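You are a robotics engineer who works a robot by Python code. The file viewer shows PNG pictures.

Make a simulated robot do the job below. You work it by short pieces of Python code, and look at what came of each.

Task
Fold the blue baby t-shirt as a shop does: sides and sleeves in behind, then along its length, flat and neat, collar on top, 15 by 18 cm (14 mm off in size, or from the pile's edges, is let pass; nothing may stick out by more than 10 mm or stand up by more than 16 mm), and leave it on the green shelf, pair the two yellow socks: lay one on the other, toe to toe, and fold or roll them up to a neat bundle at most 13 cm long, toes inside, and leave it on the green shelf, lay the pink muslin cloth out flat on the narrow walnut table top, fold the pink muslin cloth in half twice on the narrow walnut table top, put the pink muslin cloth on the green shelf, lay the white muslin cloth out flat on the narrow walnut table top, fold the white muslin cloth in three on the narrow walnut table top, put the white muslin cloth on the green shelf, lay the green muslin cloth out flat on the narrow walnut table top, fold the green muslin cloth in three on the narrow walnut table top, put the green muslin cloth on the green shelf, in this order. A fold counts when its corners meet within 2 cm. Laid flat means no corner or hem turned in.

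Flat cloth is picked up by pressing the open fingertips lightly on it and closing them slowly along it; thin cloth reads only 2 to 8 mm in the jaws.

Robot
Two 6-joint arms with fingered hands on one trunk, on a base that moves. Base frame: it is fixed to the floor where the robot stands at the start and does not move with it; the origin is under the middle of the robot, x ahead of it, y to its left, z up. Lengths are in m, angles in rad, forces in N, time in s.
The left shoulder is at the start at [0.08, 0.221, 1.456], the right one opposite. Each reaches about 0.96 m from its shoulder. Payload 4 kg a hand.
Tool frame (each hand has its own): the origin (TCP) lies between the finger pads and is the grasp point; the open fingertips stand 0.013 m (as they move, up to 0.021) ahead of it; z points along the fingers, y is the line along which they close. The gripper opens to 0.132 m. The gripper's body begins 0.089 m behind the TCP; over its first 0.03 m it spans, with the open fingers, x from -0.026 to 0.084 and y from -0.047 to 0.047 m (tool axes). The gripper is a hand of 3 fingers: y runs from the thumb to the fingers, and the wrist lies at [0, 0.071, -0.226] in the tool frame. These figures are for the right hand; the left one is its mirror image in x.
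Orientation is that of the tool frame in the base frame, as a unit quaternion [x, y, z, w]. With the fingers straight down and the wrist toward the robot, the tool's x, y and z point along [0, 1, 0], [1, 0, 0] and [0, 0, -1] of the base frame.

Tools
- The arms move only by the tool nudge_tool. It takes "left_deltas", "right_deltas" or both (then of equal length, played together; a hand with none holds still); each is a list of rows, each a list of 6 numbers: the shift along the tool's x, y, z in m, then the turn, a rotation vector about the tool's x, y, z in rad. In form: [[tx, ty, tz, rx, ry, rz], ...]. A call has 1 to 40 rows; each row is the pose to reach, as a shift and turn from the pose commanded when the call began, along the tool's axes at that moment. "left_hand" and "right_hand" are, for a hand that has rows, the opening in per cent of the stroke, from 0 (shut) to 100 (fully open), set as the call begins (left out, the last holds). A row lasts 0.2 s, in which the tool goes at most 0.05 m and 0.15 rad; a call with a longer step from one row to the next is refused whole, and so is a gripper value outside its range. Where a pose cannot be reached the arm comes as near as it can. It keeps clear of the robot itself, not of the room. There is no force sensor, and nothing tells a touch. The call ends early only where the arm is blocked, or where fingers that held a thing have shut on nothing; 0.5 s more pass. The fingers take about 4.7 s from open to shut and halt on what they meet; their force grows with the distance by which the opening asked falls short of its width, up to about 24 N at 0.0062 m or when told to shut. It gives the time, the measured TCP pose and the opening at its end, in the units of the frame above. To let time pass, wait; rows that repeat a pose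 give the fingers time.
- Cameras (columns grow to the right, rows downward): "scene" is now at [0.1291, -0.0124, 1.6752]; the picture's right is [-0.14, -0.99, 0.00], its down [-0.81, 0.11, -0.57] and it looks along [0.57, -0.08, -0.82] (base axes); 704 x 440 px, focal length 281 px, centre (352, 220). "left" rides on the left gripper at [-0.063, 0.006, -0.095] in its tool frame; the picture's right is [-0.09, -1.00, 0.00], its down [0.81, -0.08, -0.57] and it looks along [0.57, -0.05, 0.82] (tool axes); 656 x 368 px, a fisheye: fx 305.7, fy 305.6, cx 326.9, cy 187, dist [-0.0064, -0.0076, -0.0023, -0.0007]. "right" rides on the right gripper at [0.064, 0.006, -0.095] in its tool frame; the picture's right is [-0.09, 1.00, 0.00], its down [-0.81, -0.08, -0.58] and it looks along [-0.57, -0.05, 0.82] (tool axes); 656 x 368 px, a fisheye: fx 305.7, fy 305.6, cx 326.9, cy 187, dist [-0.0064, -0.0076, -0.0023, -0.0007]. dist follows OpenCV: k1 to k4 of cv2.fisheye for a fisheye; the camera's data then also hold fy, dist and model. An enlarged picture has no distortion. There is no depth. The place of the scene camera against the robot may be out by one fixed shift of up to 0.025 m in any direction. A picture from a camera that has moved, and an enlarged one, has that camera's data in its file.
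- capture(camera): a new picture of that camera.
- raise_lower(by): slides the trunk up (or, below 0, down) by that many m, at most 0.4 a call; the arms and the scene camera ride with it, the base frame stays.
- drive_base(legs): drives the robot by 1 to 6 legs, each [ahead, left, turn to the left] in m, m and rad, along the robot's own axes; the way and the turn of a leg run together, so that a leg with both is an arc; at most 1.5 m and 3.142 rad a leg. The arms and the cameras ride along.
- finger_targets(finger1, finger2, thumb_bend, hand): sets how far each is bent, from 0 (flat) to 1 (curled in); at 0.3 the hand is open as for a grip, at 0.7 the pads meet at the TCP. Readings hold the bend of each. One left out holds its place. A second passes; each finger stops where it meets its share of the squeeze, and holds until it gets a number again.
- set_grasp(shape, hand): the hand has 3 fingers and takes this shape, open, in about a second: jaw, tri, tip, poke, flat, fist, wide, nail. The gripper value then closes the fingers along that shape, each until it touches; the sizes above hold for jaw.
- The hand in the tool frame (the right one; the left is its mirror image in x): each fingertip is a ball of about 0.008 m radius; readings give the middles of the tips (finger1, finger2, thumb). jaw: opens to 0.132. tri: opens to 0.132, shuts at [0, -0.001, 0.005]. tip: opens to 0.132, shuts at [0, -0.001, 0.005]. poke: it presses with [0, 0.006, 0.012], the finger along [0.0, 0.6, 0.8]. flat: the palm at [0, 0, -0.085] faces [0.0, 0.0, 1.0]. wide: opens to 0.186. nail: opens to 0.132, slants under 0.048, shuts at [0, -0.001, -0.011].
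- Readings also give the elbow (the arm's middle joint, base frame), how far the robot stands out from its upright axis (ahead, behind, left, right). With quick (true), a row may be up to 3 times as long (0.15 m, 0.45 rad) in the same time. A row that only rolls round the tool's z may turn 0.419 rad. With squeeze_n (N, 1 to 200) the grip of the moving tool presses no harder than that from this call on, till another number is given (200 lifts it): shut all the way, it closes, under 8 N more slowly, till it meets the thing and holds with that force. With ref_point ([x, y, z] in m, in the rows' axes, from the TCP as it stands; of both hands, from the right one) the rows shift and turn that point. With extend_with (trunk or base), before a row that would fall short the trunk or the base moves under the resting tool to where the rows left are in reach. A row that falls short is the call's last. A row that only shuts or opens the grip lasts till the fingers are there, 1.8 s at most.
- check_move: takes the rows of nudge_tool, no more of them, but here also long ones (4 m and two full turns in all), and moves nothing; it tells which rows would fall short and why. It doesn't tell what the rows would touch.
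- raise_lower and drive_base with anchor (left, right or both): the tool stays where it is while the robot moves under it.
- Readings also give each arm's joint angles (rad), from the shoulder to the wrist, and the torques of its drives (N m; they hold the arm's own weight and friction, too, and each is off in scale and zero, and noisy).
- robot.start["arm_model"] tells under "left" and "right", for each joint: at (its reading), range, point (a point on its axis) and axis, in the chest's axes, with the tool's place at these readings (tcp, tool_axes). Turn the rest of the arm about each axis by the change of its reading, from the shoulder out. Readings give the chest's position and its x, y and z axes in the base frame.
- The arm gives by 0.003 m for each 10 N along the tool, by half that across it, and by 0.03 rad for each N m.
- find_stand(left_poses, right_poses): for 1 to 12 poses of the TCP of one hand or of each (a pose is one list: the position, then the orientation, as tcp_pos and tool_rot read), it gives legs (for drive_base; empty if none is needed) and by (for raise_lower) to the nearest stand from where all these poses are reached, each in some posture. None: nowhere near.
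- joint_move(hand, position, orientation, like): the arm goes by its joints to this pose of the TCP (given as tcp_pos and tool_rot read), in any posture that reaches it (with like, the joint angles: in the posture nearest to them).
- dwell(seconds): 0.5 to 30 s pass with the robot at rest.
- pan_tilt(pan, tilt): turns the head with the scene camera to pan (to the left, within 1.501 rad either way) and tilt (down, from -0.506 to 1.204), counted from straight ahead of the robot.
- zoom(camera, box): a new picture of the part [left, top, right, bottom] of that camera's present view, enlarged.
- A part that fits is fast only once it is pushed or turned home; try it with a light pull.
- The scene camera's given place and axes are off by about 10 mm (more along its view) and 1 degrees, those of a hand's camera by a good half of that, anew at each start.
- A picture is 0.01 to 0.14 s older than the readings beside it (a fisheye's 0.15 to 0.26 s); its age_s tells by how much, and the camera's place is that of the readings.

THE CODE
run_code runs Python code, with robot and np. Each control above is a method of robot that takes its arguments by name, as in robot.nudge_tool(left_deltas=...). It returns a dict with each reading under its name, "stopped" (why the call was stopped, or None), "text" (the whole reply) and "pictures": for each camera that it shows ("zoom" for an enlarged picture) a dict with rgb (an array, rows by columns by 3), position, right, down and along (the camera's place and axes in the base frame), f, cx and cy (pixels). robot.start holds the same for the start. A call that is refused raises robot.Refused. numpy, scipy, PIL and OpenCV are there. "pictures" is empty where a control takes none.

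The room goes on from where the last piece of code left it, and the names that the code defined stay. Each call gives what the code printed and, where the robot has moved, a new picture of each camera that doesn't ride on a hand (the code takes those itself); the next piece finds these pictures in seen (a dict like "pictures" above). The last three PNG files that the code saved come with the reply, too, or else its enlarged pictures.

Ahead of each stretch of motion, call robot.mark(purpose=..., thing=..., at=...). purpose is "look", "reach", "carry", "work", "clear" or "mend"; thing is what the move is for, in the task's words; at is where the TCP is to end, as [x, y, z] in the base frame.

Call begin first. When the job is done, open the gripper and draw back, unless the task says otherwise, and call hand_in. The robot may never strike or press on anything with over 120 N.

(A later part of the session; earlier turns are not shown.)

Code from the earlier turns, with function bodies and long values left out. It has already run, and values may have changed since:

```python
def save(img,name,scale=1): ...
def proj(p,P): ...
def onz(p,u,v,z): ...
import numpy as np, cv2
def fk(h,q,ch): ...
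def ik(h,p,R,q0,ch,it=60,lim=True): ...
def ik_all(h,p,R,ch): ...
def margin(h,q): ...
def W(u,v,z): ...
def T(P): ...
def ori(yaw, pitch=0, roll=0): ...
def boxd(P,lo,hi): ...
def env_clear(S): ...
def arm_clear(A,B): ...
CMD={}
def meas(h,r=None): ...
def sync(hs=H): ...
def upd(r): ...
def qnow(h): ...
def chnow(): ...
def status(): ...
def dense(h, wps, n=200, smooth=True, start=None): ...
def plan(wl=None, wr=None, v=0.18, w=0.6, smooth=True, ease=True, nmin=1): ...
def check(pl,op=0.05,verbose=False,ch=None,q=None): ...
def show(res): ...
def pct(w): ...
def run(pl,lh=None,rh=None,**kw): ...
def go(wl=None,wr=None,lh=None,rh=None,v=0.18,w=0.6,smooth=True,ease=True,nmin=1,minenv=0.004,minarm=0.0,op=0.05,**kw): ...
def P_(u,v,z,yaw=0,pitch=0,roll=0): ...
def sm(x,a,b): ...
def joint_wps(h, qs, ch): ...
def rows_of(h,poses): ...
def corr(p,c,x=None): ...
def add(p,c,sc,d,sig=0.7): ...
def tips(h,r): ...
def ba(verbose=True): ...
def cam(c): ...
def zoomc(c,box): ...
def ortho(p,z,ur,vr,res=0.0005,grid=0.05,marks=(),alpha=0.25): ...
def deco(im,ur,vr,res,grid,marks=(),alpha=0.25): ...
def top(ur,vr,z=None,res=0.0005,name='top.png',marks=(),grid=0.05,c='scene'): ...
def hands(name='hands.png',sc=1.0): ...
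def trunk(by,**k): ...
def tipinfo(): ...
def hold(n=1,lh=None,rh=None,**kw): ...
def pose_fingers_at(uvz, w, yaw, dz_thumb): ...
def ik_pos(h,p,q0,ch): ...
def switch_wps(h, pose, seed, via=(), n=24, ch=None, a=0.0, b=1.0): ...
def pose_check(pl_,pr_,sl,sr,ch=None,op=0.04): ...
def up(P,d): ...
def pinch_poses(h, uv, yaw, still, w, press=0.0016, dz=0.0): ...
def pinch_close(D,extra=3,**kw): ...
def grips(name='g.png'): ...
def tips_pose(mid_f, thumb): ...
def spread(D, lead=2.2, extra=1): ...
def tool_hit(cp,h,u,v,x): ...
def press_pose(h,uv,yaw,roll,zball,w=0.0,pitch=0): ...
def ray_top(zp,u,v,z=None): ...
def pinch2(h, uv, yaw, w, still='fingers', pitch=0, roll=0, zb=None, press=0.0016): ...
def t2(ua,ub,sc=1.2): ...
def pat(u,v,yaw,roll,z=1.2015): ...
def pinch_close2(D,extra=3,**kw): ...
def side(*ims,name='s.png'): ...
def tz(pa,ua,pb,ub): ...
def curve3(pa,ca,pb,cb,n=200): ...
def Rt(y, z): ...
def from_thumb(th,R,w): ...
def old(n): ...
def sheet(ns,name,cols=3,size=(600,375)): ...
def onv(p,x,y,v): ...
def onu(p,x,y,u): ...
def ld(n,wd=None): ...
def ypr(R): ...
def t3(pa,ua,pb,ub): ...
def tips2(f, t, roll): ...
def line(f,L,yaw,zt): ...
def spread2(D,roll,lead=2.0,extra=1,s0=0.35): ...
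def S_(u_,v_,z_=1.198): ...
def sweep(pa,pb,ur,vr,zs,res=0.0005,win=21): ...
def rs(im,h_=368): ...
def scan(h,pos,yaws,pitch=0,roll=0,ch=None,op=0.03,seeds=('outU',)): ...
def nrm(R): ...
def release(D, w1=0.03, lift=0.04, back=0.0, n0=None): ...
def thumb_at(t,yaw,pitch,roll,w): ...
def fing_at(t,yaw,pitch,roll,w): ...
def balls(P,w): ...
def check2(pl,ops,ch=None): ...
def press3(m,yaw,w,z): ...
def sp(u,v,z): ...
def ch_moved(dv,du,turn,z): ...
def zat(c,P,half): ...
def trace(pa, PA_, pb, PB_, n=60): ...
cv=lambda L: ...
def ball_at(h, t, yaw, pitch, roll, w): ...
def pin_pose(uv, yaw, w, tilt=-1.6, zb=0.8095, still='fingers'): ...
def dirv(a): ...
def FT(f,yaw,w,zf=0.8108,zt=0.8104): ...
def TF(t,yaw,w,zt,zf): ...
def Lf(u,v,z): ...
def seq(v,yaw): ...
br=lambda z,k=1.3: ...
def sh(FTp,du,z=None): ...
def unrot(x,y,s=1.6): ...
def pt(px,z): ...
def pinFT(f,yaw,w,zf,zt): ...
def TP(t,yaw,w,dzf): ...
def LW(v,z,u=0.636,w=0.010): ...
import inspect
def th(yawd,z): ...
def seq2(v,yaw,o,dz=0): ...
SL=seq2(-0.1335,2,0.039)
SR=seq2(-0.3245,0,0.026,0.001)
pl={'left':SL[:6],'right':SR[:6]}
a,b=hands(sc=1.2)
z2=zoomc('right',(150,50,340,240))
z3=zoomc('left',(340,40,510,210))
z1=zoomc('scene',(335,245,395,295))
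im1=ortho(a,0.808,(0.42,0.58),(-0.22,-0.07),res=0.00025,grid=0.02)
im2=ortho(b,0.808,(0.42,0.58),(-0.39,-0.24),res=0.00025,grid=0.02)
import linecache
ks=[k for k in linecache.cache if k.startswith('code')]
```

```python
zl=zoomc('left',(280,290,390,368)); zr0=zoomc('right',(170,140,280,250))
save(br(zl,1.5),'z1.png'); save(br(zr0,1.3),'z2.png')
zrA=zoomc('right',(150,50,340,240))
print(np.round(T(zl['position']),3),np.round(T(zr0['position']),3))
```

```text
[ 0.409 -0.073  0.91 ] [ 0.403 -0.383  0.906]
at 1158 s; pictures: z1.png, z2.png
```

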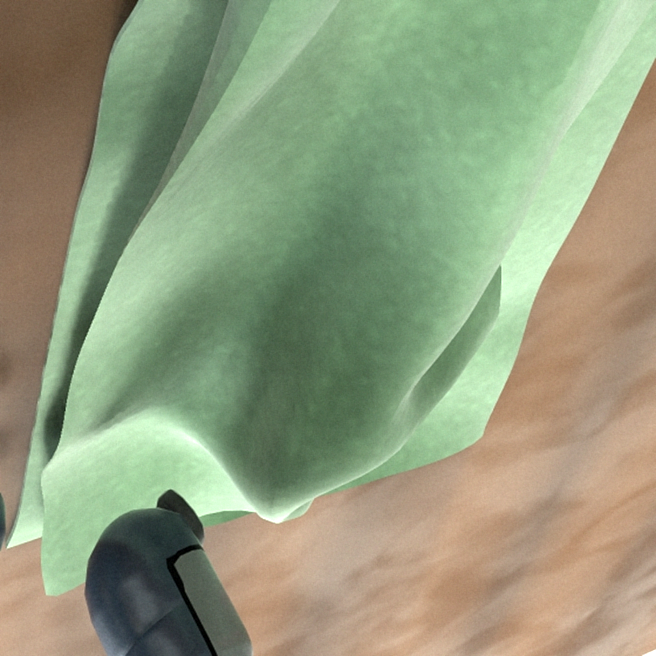

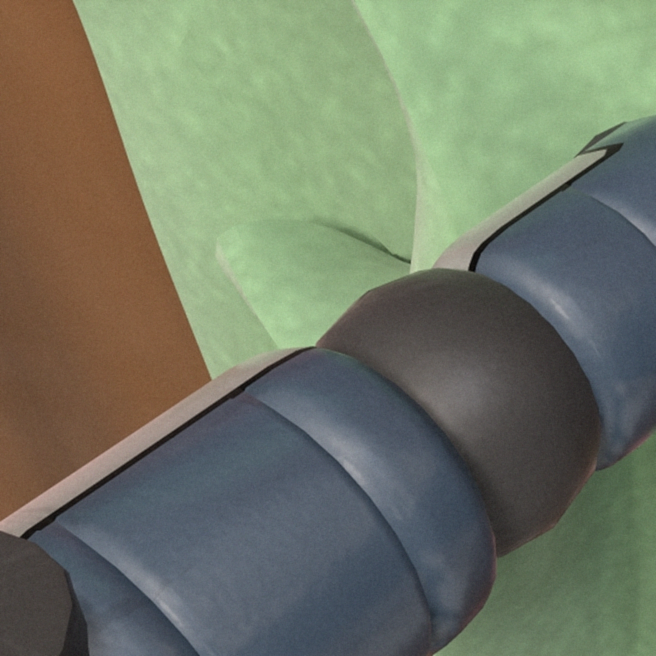

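```python
print('ruck',t3(zl,(277,515),z1,(312,183)))
print('ruck r',t3(zl,(277,515),zr0,(222,240)))
print('crest end',t3(zl,(48,595),zrA,(574,175)))
print('near corner',t3(zl,(8,547),zrA,(634,129)))
print('hinge corner',t3(zl,(482,435),zrA,(62,106)), t3(z1,(458,131),zrA,(62,106)))
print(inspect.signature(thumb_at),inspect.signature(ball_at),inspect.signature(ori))
```

```text
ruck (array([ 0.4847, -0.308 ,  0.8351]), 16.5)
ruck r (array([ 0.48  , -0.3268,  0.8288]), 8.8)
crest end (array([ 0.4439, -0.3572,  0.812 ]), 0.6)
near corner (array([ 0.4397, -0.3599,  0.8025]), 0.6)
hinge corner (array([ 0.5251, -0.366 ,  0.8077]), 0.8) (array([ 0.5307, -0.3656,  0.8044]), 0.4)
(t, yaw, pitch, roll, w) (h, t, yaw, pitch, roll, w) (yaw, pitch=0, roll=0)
at 1158 s; pictures: none, as the robot has not moved
```

```python
print('ruck s/r',t3(z1,(310,181),zr0,(222,240)))
print('fold end l/r',t3(zl,(277,515),zrA,(279,220)), t3(zl,(305,512),zrA,(279,220)))
for zz in (0.806,0.812,0.818,0.824):
    P=onz(zr0,222,240,zz); print(zz,np.round(T(P),4),np.round(proj(zl,P)),np.round(proj(z1,P)))
for zz in (0.806,0.812,0.818,0.824):
    P=onz(zrA,279,220,zz); print(zz,np.round(T(P),4),np.round(proj(zl,P)))
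```

```text
ruck s/r (array([ 0.5147, -0.3086,  0.8112]), 0.3)
fold end l/r (array([ 0.4829, -0.3527,  0.815 ]), 2.7) (array([ 0.4859, -0.3523,  0.8147]), 0.7)
0.806 [ 0.5205 -0.3044  0.806 ] [533. 250.] [296. 175.]
0.812 [ 0.5134 -0.3091  0.812 ] [504. 315.] [312. 184.]
0.818 [ 0.5063 -0.3139  0.818 ] [474. 381.] [328. 193.]
0.824 [ 0.4992 -0.3186  0.824 ] [443. 450.] [345. 202.]
0.806 [ 0.4949 -0.3491  0.806 ] [343. 434.]
0.812 [ 0.4894 -0.3512  0.812 ] [323. 487.]
0.818 [ 0.4838 -0.3532  0.818 ] [303. 542.]
0.824 [ 0.4783 -0.3553  0.824 ] [282. 600.]
at 1158 s; pictures: none, as the robot has not moved
```

```python
fR=np.array([0.4625,-0.334]); wv=0.025
G0=tips2(np.r_[fR,0.8148],np.r_[fR+dirv(-3)*(wv+0.017),0.8148],0)[0]
print(np.round(T(G0[0]),4),ypr(G0[1]))
robot.mark(purpose='mend',thing='tucked corner of the green muslin cloth',at=[float(x) for x in G0[0]])
wr=[P_(0.440,-0.325,0.836,0,18),P_(0.462,-0.330,0.846,-2,9),up(G0,0.018)]
pl=plan(None,wr,v=0.07,w=0.5); res=check2(pl,{'left':0.014,'right':wv})
if res[0]<0.002 and res[1]>0.002:
    r=run(pl,None,wv); status(); tipinfo()
    zr=zoomc('right',(200,30,460,290)); zl=zoomc('left',(280,270,400,368))
    im=ortho(zr,0.812,(0.42,0.56),(-0.39,-0.25),res=0.00022,grid=0.02,marks=[x[:2] for x in balls(G0,wv)])
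    side(br(zr,1.3),im,name='s.png'); save(br(zl,1.4),'zl.png')
```

```text
[ 0.4831 -0.3351  0.8193] [-3.  -1.4  0.1]
ik 0.0 mar 0.32 (0.018, 'fing', 'table', 'right', 0) (0.085, 'wrist', 'wrist', 0) 7 {'right': [-0.37, -0.04, 1.84, -0.29, -1.19, -2.69]}
left uvz [ 0.4519 -0.1335  0.8243] err mm [ 0.1 -0.5  0.3] rot err 0.002 w 0.0154 q [-0.46 -0.34  1.96 -0.64 -0.73 -2.37]
right uvz [ 0.4835 -0.3354  0.8364] err mm [ 0.4 -0.3 -0.9] rot err 0.008 w 0.0251 q [-0.38 -0.05  1.85 -0.3  -1.19 -2.67]
clock 1159.3 chest z 1.4004 stopped None
left tips uvz [[0.439, -0.1221, 0.8143], [0.4406, -0.1458, 0.8138], [0.4682, -0.1323, 0.8258]] bend [0.66, 0.65, 0.65] tq [1.1, 2.74, -0.08, 9.53, -0.35, 0.59, -0.13]
right tips uvz [[0.462, -0.3465, 0.8319], [0.4626, -0.3218, 0.8312], [0.5052, -0.3365, 0.8319]] bend [0.62, 0.62, 0.62] tq [-0.21, 10.24, -0.08, 8.71, -0.23, 0.37, -0.1]
at 1159 s; pictures: scene, s.png, zl.png
```

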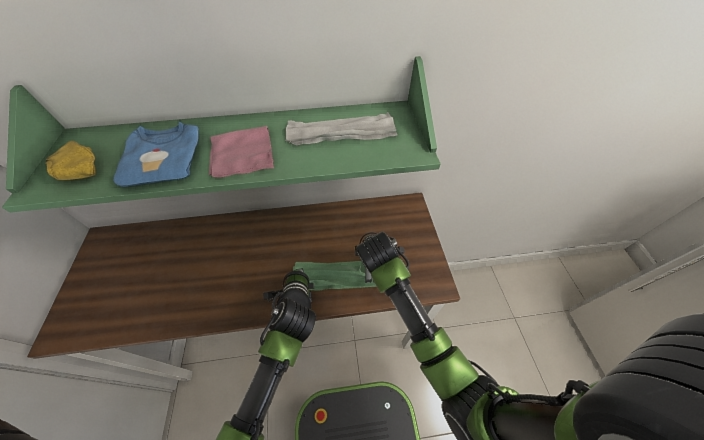

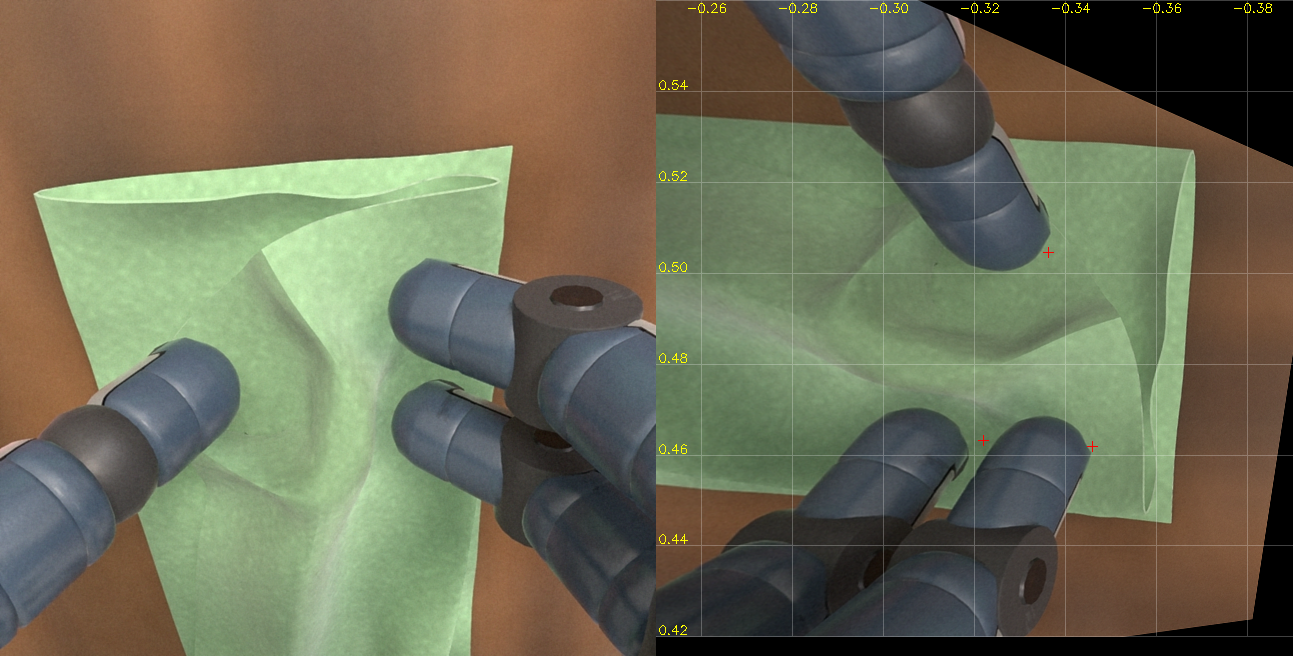

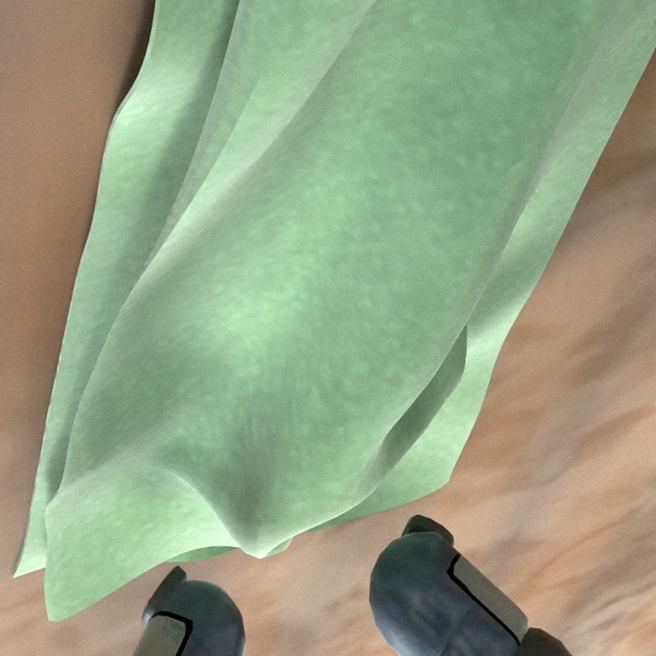

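```python
zr1=zoomc('right',(235,100,355,220)); zr2=zoomc('right',(235,170,365,300))
def enh(z,lo=2,hi=99.5):
    g=z['rgb'][:,:,1].astype(np.float32); g=cv2.GaussianBlur(g,(0,0),1.0)
    m=(z['rgb'][:,:,1].astype(int)-z['rgb'][:,:,0]>10)&(z['rgb'][:,:,1].astype(int)-z['rgb'][:,:,2]>15)
    l,h=np.percentile(g[m],[lo,hi]); o=np.clip((g-l)/(h-l),0,1)*255
    return np.dstack([o]*3).astype(np.uint8)
side(enh(zr1),enh(zr2),name='s.png')
side(br(zr1,1.3),br(zr2,1.3),name='s2.png')
```

```text
at 1159 s; pictures: s.png, s2.png
```

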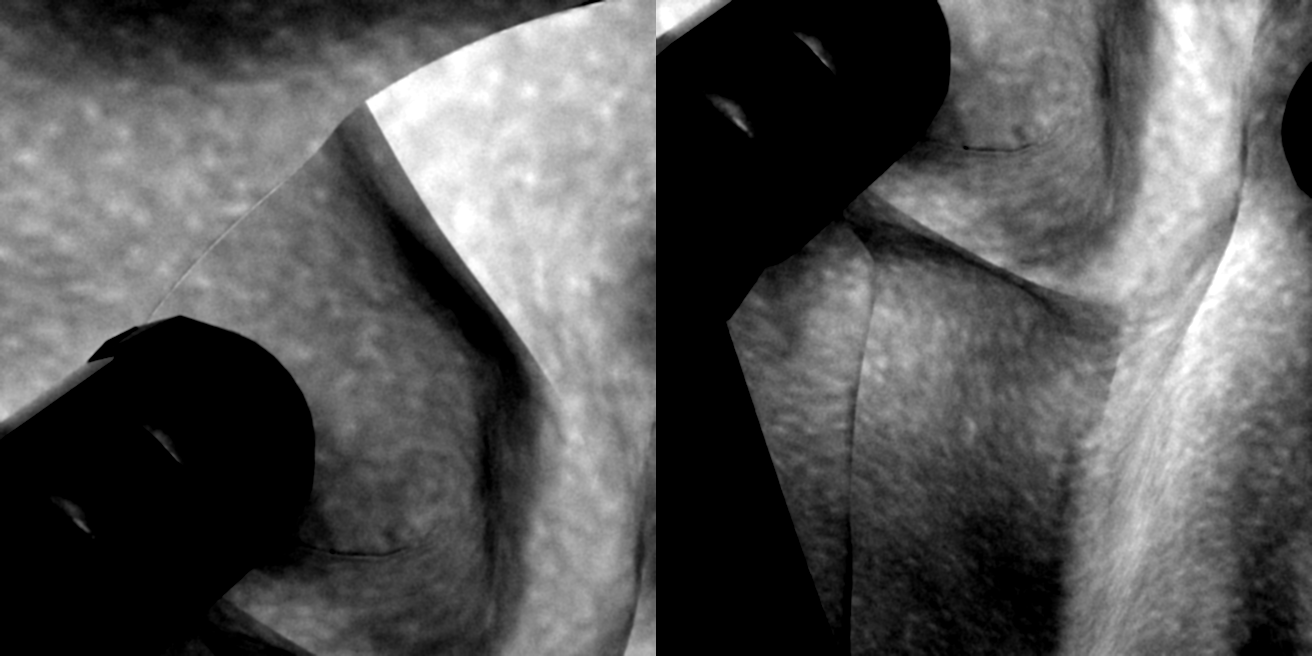

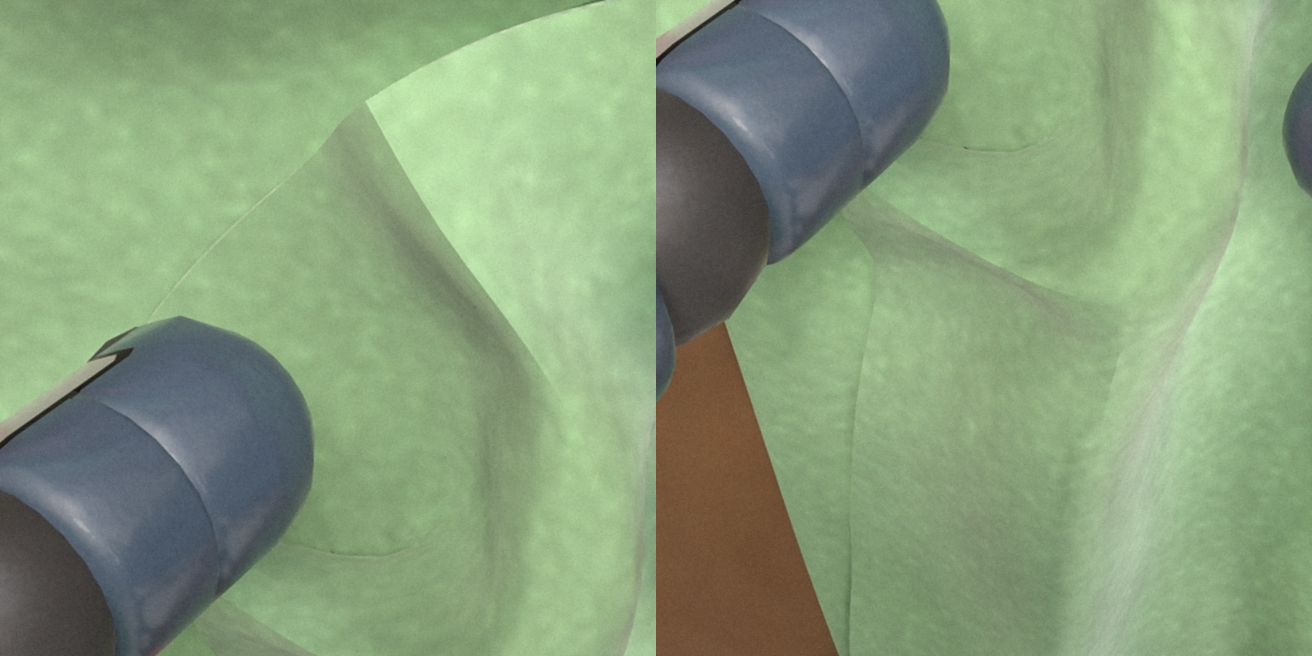

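```python
o1=ortho(dict(zrA,rgb=enh(zrA)),0.807,(0.43,0.55),(-0.38,-0.27),res=0.0002,grid=0.02)
o2=ortho(dict(zr,rgb=enh(zr)),0.807,(0.43,0.55),(-0.38,-0.27),res=0.0002,grid=0.02)
side(o1,o2,name='s.png')
side(enh(zrA),enh(zr0),name='s2.png')
save(enh(z1),'z1.png')
```

```text
at 1159 s; pictures: s.png, s2.png, z1.png
```

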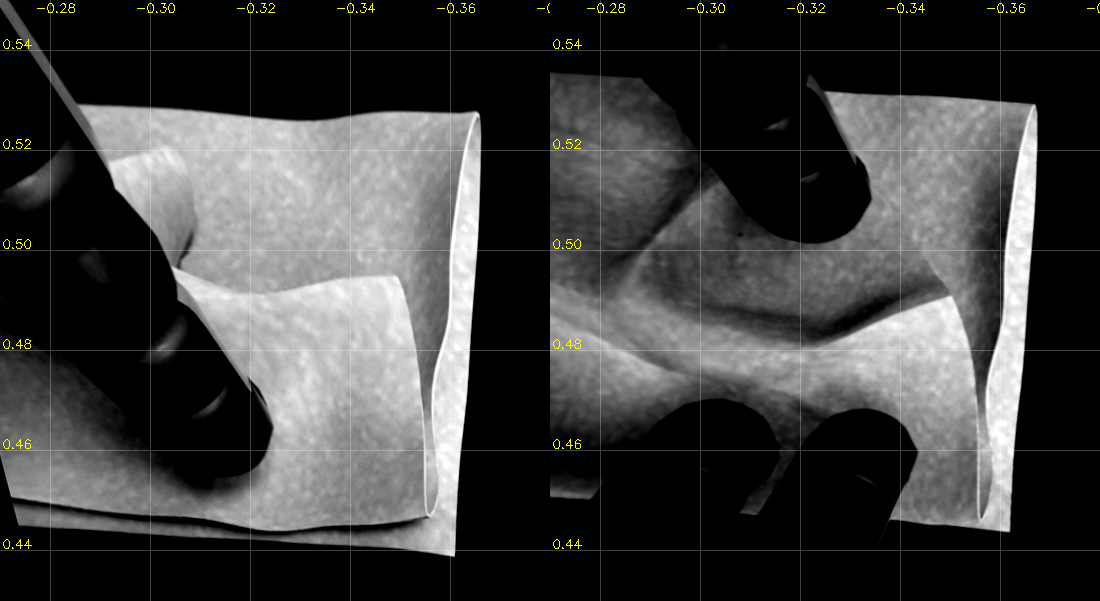

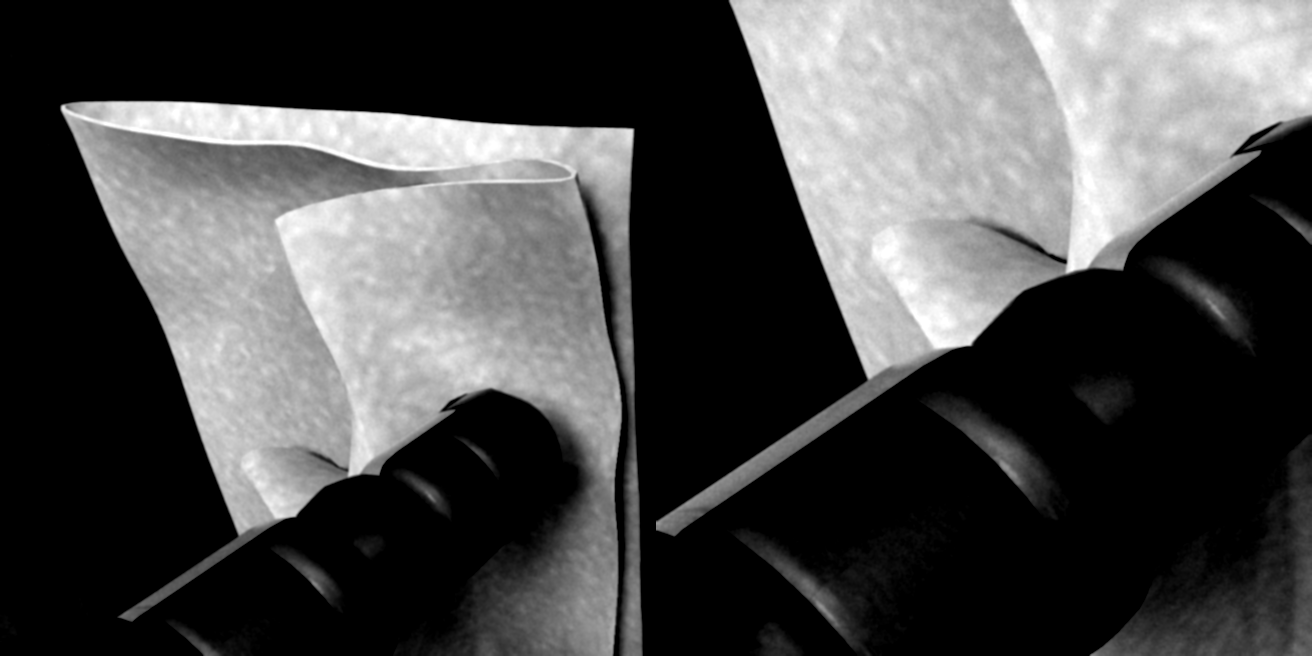

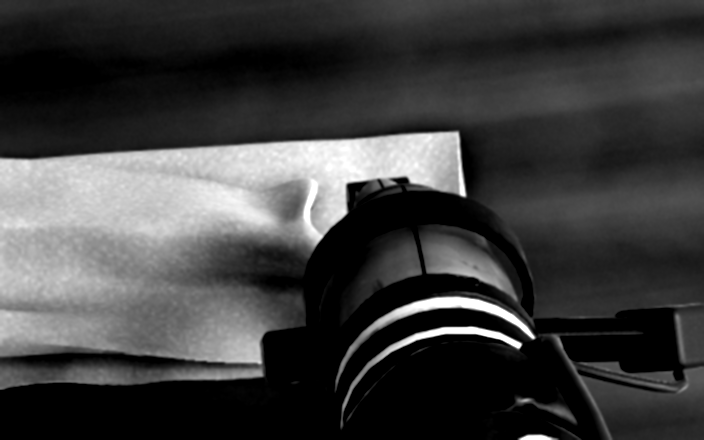

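```python
wL=0.024; wR=0.052
PL=tips2(*FT(np.array([0.464,-0.228]),-6,wL,0.8124,0.8120),-5)[0]
T0=thumb_at((0.5035,-0.3245,0.8138),-6,-8,0,wR); T1=thumb_at((0.521,-0.349,0.8138),-9,-8,0,wR)
print(balls(PL,wL),ypr(PL[1])); print(balls(T0,wR),balls(T1,wR))
wl=[P_(0.452,-0.138,0.838,2,17),P_(0.468,-0.19,0.846,-2,8,-2),up(PL,0.016),PL]
wr=[up(T0,0.018),up(T0,0.016),up(T0,0.012),up(T0,0.006)]
pl=plan(wl,wr,v=0.09,w=0.5); res=check2(pl,{'left':wL,'right':wR})
```

```text
[[0.4628, -0.2399, 0.8134], [0.4652, -0.2161, 0.8114], [0.5048, -0.2323, 0.812]] [-6.1 -2.5 -4.8]
[[0.4342, -0.3292, 0.8225], [0.4366, -0.3054, 0.8222], [0.5035, -0.3245, 0.8138]] [[0.4515, -0.3501, 0.8226], [0.4552, -0.3264, 0.822], [0.521, -0.349, 0.8138]]
ik 0.0 mar 0.29 (0.017, 'fing', 'table', 'left', 0) (0.004, 'wrist', 'wrist', 7) 10 {'left': [-0.48, 0.02, 1.71, -0.18, -1.09, -2.71], 'right': [-0.41, 0.01, 1.78, -0.29, -1.3, -2.62]}
at 1159 s; pictures: none, as the robot has not moved
```

```python
PL=tips2(*FT(np.array([0.464,-0.220]),-4,wL,0.8128,0.8120),-6)[0]
T0=thumb_at((0.5035,-0.3245,0.8138),-8,-7,6,wR); T1=thumb_at((0.521,-0.349,0.8138),-9,-7,6,wR)
print(balls(PL,wL),ypr(PL[1])); print(balls(T0,wR),balls(T1,wR))
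wl=[P_(0.452,-0.138,0.838,2,17),P_(0.468,-0.185,0.846,-1,8,-3),up(PL,0.016),PL]
wr=[up(T0,0.018),up(T0,0.016),up(T0,0.012),up(T0,0.007)]
pl=plan(wl,wr,v=0.09,w=0.5); res=check2(pl,{'left':wL,'right':wR})
if res[0]<0.002 and res[2]>0.015:
    robot.mark(purpose='mend',thing='corner of the green muslin cloth',at=[float(x) for x in T0[0]])
    r=run(pl,wL,wR); status(); tipinfo()
    zr=zoomc('right',(160,60,400,300))
    im=ortho(dict(zr,rgb=enh(zr)),0.807,(0.43,0.55),(-0.38,-0.27),res=0.0002,grid=0.02,marks=[(0.5035,-0.3245)])
    side(br(zr,1.3),im,name='s.png')
```

```text
[[0.4632, -0.2319, 0.8141], [0.4648, -0.2081, 0.8115], [0.5049, -0.2229, 0.812]] [-4.2 -2.9 -5.8]
[[0.4339, -0.3267, 0.8211], [0.4375, -0.303, 0.8232], [0.5035, -0.3245, 0.8138]] [[0.4514, -0.3499, 0.8212], [0.4554, -0.3264, 0.8232], [0.521, -0.349, 0.8138]]
ik 0.0 mar 0.3 (0.016, 'fing', 'table', 'left', 0) (0.034, 'wrist', 'wrist', 7) 10 {'left': [-0.46, 0.01, 1.72, -0.17, -1.09, -2.69], 'right': [-0.36, -0.02, 1.81, -0.21, -1.26, -2.59]}
left uvz [ 0.4842 -0.2215  0.8176] err mm [ 0.  -0.6  0.7] rot err 0.004 w 0.0254 q [-0.46  0.    1.74 -0.18 -1.1  -2.68]
right uvz [ 0.4707 -0.3201  0.8281] err mm [ 1.1 -0.1 -1.4] rot err 0.008 w 0.0514 q [-0.37 -0.03  1.82 -0.22 -1.26 -2.58]
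clock 1161.8 chest z 1.4004 stopped None
left tips uvz [[0.4648, -0.2081, 0.8119], [0.4641, -0.2321, 0.8152], [0.505, -0.2234, 0.8136]] bend [0.63, 0.63, 0.62] tq [1.14, 9.02, -0.12, 8.64, -0.17, 0.56, -0.02]
right tips uvz [[0.435, -0.3271, 0.8256], [0.4388, -0.303, 0.8283], [0.5044, -0.3248, 0.8194]] bend [0.54, 0.54, 0.54] tq [-1.09, 10.68, 0.14, 8.35, -0.22, 0.49, -0.09]
at 1162 s; pictures: scene, s.png
```

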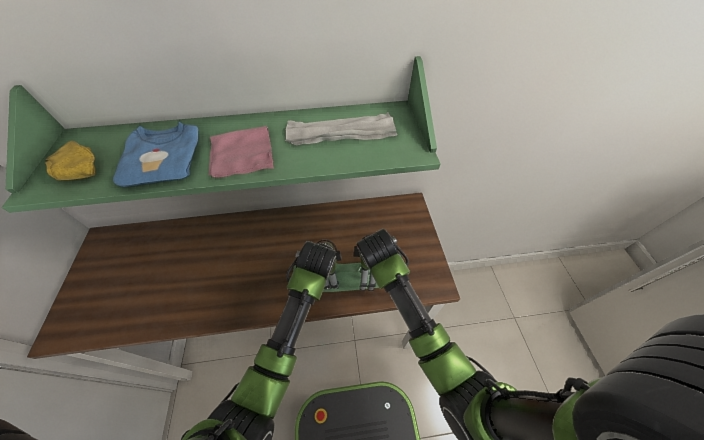

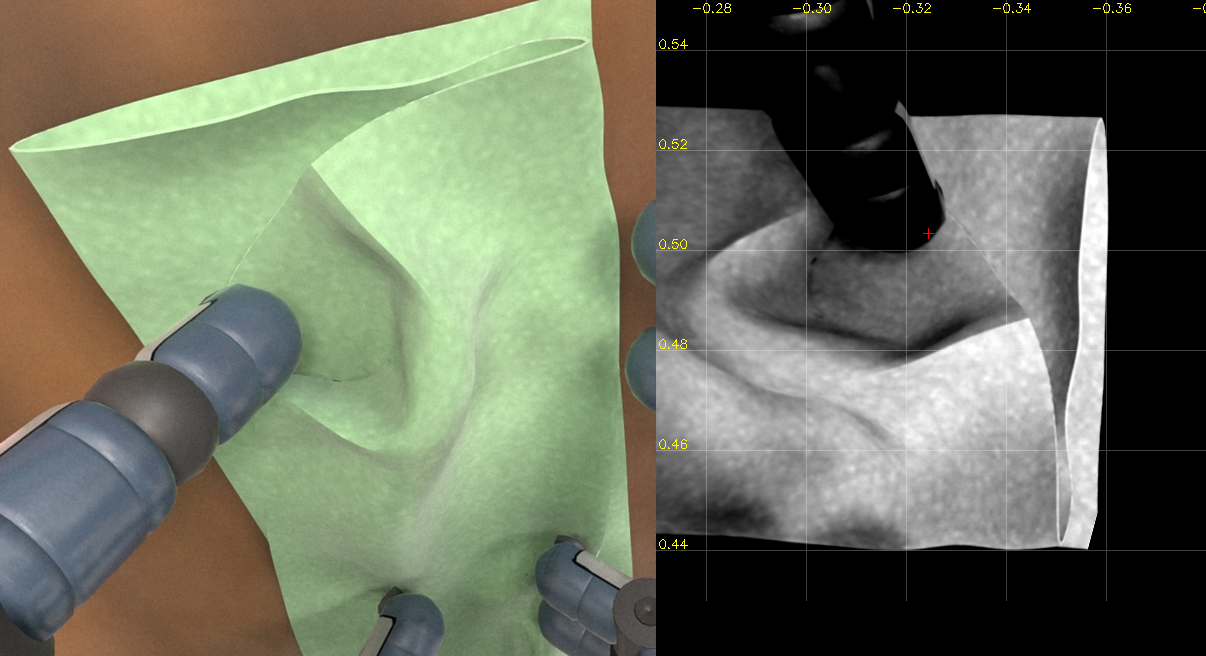

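```python
T0=thumb_at((0.5005,-0.3185,0.8136),-8,-7,6,wR); T1=thumb_at((0.5185,-0.344,0.8136),-9,-7,6,wR)
robot.mark(purpose='mend',thing='corner of the green muslin cloth',at=[float(x) for x in T1[0]])
pl=plan(None,[up(T0,0.003),T0],v=0.02); keep=CMD['right']; CMD['right']=T0
p2=plan(None,[T1],v=0.022,w=0.15); CMD['right']=keep; pl['right']=pl['right']+[T0]+p2['right']
r=run(pl); status(); tipinfo()
zr=zoomc('right',(160,60,420,320))
im=ortho(dict(zr,rgb=enh(zr)),0.807,(0.43,0.56),(-0.39,-0.26),res=0.0002,grid=0.02)
side(br(zr,1.3),im,name='s.png')
```

```text
left uvz [ 0.4841 -0.2215  0.8176] err mm [-0.1 -0.5  0.7] rot err 0.004 w 0.025 q [-0.46  0.    1.74 -0.18 -1.1  -2.68]
right uvz [ 0.4853 -0.3387  0.8219] err mm [ 0.6  0.2 -0.4] rot err 0.005 w 0.0512 q [-0.31 -0.01  1.78 -0.2  -1.24 -2.62]
clock 1165.4 chest z 1.4004 stopped None
left tips uvz [[0.4652, -0.209, 0.8097], [0.464, -0.232, 0.8152], [0.5049, -0.2233, 0.8137]] bend [0.63, 0.63, 0.62] tq [0.99, 9.64, -0.32, 9.0, -0.2, 0.45, -0.1]
right tips uvz [[0.4494, -0.3448, 0.8195], [0.4539, -0.3209, 0.8223], [0.5192, -0.3444, 0.8125]] bend [0.54, 0.54, 0.55] tq [-0.45, 10.13, 0.38, 7.83, -0.48, 0.24, -0.11]
at 1165 s; pictures: scene, s.png
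```

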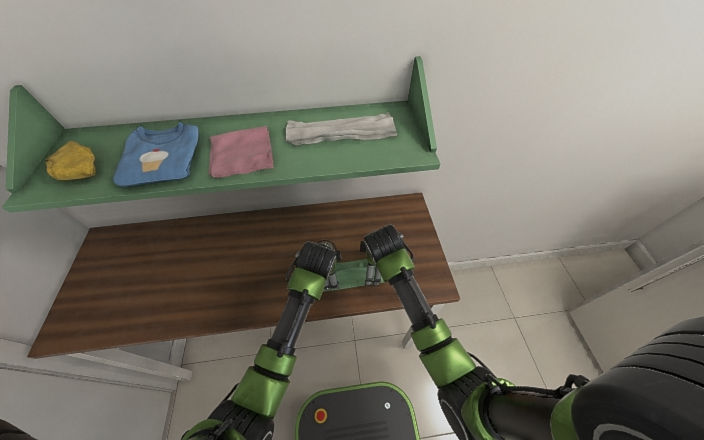

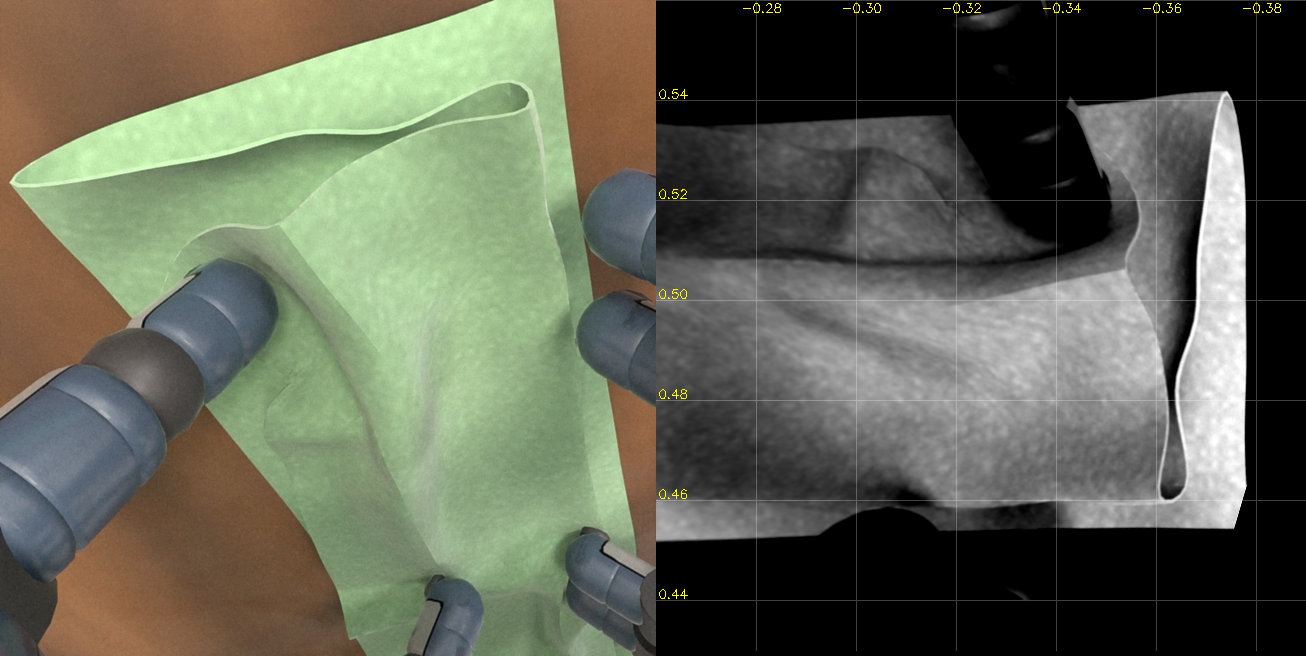

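```python
a,b=hands(sc=1.2)
zl=zoomc('left',(150,0,500,200)); zr2=zoomc('right',(220,150,360,290))
side(br(zl,1.5),enh(zr2),name='s.png')
top((0.40,0.62),(-0.44,-0.04),res=0.0004)
```

```text
at 1165 s; pictures: hands.png, s.png, top.png
```

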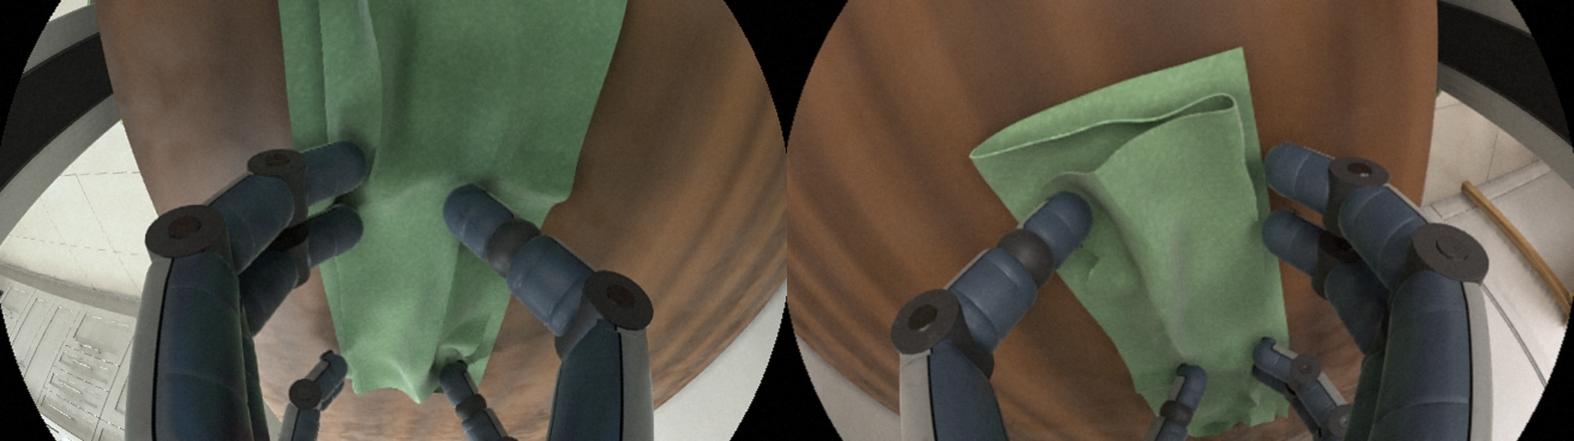

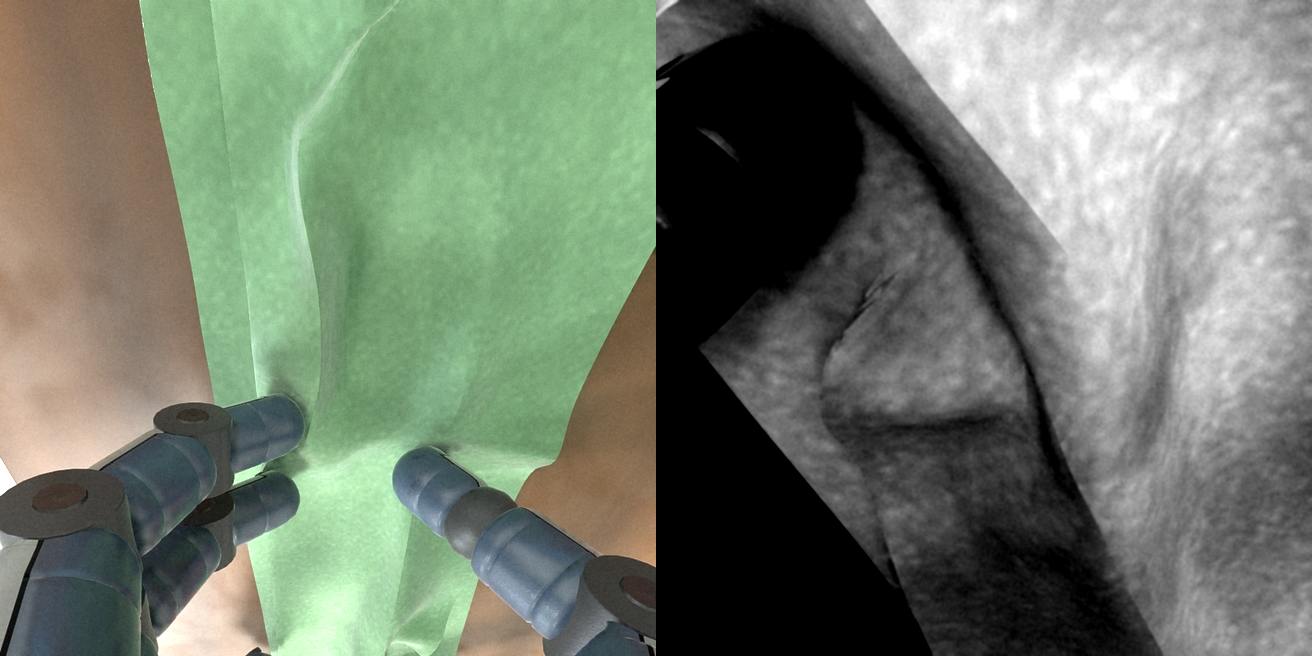

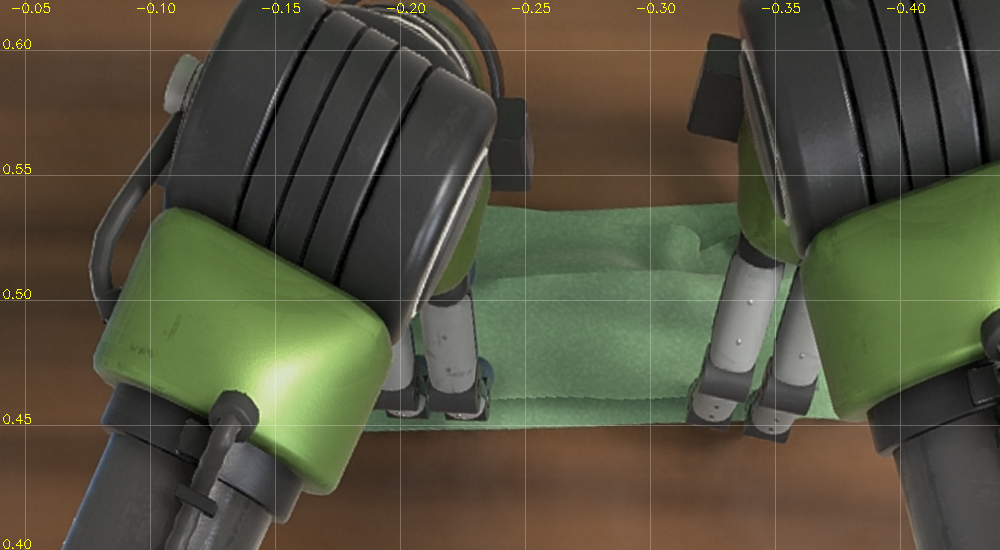

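```python
fR=np.array([0.467,-0.322]); wv=0.029
G0=tips2(*FT(fR,-5,wv,0.8128,0.8138),0)[0]
robot.mark(purpose='mend',thing='corner of the green muslin cloth',at=[float(x) for x in G0[0]])
wr=[up(T1,0.008),(up(T1,0.016)[0]+W(0.002,0.006,0),T1[1]),up(G0,0.019)]
pl=plan(None,wr,v=0.04,w=0.3,nmin=6); res=check2(pl,{'left':wL,'right':wR})
if res[0]<0.002 and res[2]>0.005:
    r=run(pl,None,wv); status(); tipinfo()
    zr=zoomc('right',(180,40,440,300))
    im=ortho(dict(zr,rgb=enh(zr)),0.807,(0.43,0.56),(-0.39,-0.26),res=0.0002,grid=0.02)
    side(br(zr,1.3),im,name='s.png')
```

```text
ik 0.0 mar 0.37 (0.024, 'thumb', 'table', 'right', 0) (0.018, 'wrist', 'wrist', 7) 8 {'right': [-0.41, -0.03, 1.82, -0.34, -1.18, -2.61]}
left uvz [ 0.4842 -0.2214  0.8176] err mm [ 0.  -0.5  0.7] rot err 0.004 w 0.025 q [-0.46  0.    1.74 -0.18 -1.1  -2.68]
right uvz [ 0.4905 -0.3241  0.8356] err mm [ 1.  -0.1 -1.2] rot err 0.005 w 0.0282 q [-0.41 -0.03  1.82 -0.35 -1.18 -2.6 ]
clock 1167.5 chest z 1.4004 stopped None
left tips uvz [[0.4653, -0.2089, 0.8097], [0.4641, -0.232, 0.8152], [0.505, -0.2233, 0.8137]] bend [0.63, 0.63, 0.62] tq [0.76, 9.6, -0.22, 9.0, -0.15, 0.49, -0.07]
right tips uvz [[0.4679, -0.3337, 0.8307], [0.4684, -0.3102, 0.8296], [0.5146, -0.3263, 0.8322]] bend [0.62, 0.61, 0.62] tq [-1.47, 10.03, -0.32, 8.57, -0.42, 0.46, -0.11]
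at 1167 s; pictures: scene, s.png
```

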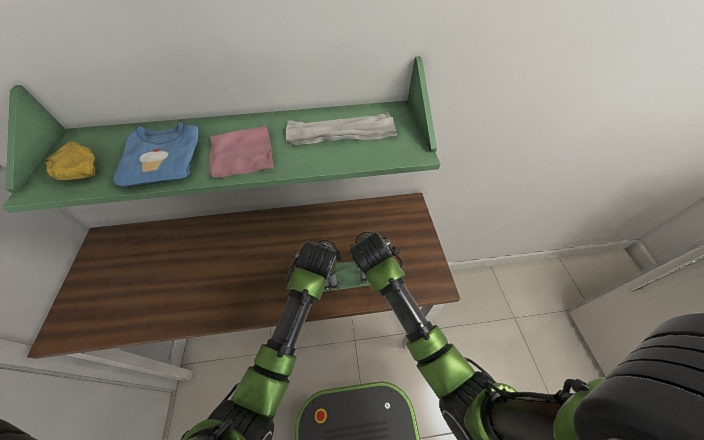

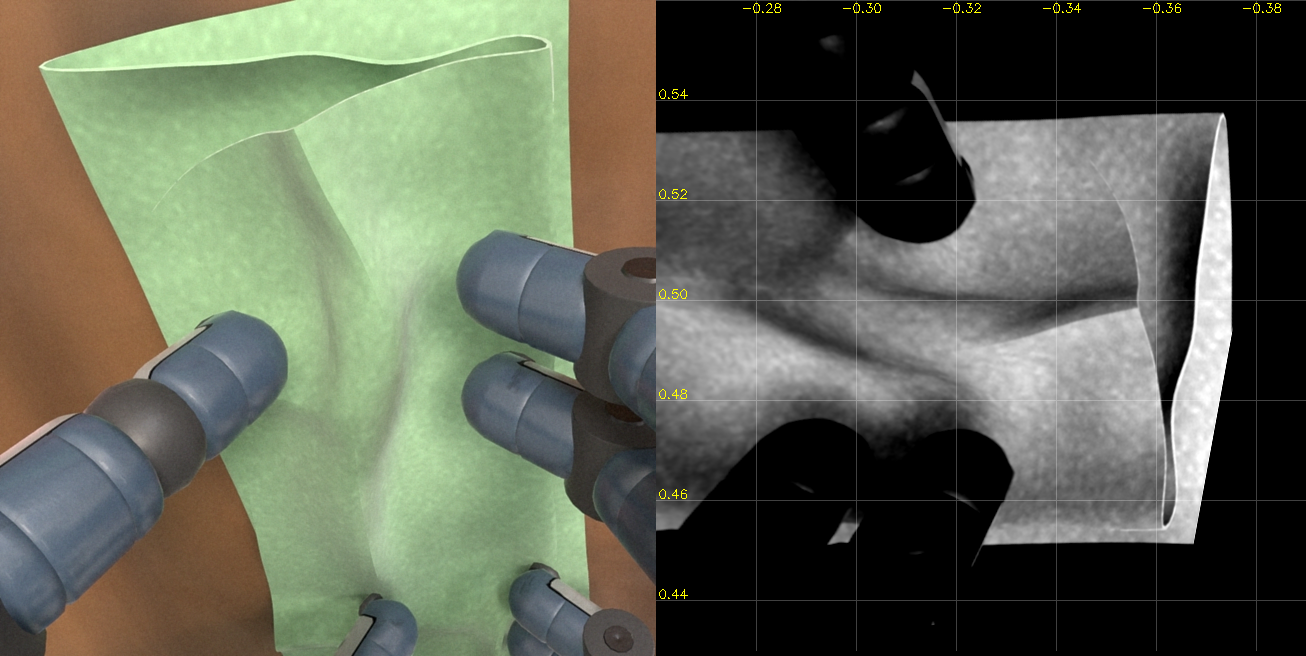

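```python
f=np.array([0.4635,-0.327,0.8122]); t0=np.array([0.5115,-0.330,0.8142]); t1=np.array([0.529,-0.343,0.8142])
G0,w0=tips2(f,t0,0); G1,w1=tips2(f,t1,0); print(w0,w1)
robot.mark(purpose='mend',thing='corner of the green muslin cloth',at=[float(x) for x in G1[0]])
pl=plan(None,[up(G0,0.008),G0],v=0.035,nmin=4); pl['right'].append(G0)
r=run(pl,None,w0); tipinfo()
r=spread2({'right':(f,t0,f,t1)},{'right':0},lead=1.0,extra=2); status(); tipinfo()
zr=zoomc('right',(160,40,420,300))
im=ortho(dict(zr,rgb=enh(zr)),0.807,(0.43,0.56),(-0.39,-0.26),res=0.0002,grid=0.02)
side(br(zr,1.3),im,name='s.png')
```

```text
0.03113522618623489 0.050455540913997565
left tips uvz [[0.4653, -0.2089, 0.8097], [0.4641, -0.232, 0.8152], [0.505, -0.2233, 0.8137]] bend [0.63, 0.63, 0.62] tq [0.84, 9.72, -0.24, 9.0, -0.18, 0.51, -0.06]
right tips uvz [[0.4626, -0.3397, 0.8122], [0.4654, -0.3152, 0.8109], [0.5117, -0.3305, 0.8143]] bend [0.61, 0.61, 0.61] tq [-0.93, 8.87, -0.16, 8.05, -0.26, 0.54, -0.14]
left uvz [ 0.4842 -0.2214  0.8176] err mm [ 0.  -0.5  0.7] rot err 0.004 w 0.025 q [-0.46  0.    1.74 -0.18 -1.1  -2.68]
right uvz [ 0.4966 -0.3352  0.8164] err mm [ 0.9 -0.3 -1.3] rot err 0.005 w 0.0285 q [-0.41 -0.03  1.76 -0.45 -1.16 -2.43]
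clock 1170.5 chest z 1.4004 stopped None
left tips uvz [[0.4653, -0.2089, 0.8097], [0.4641, -0.232, 0.8152], [0.505, -0.2233, 0.8137]] bend [0.63, 0.63, 0.62] tq [0.78, 9.54, -0.29, 8.84, -0.15, 0.5, -0.07]
right tips uvz [[0.4723, -0.3411, 0.8124], [0.4784, -0.3179, 0.8124], [0.5149, -0.3393, 0.8136]] bend [0.62, 0.62, 0.63] tq [-1.22, 9.85, -0.24, 8.47, -0.5, 0.32, -0.15]
at 1171 s; pictures: scene, s.png
```

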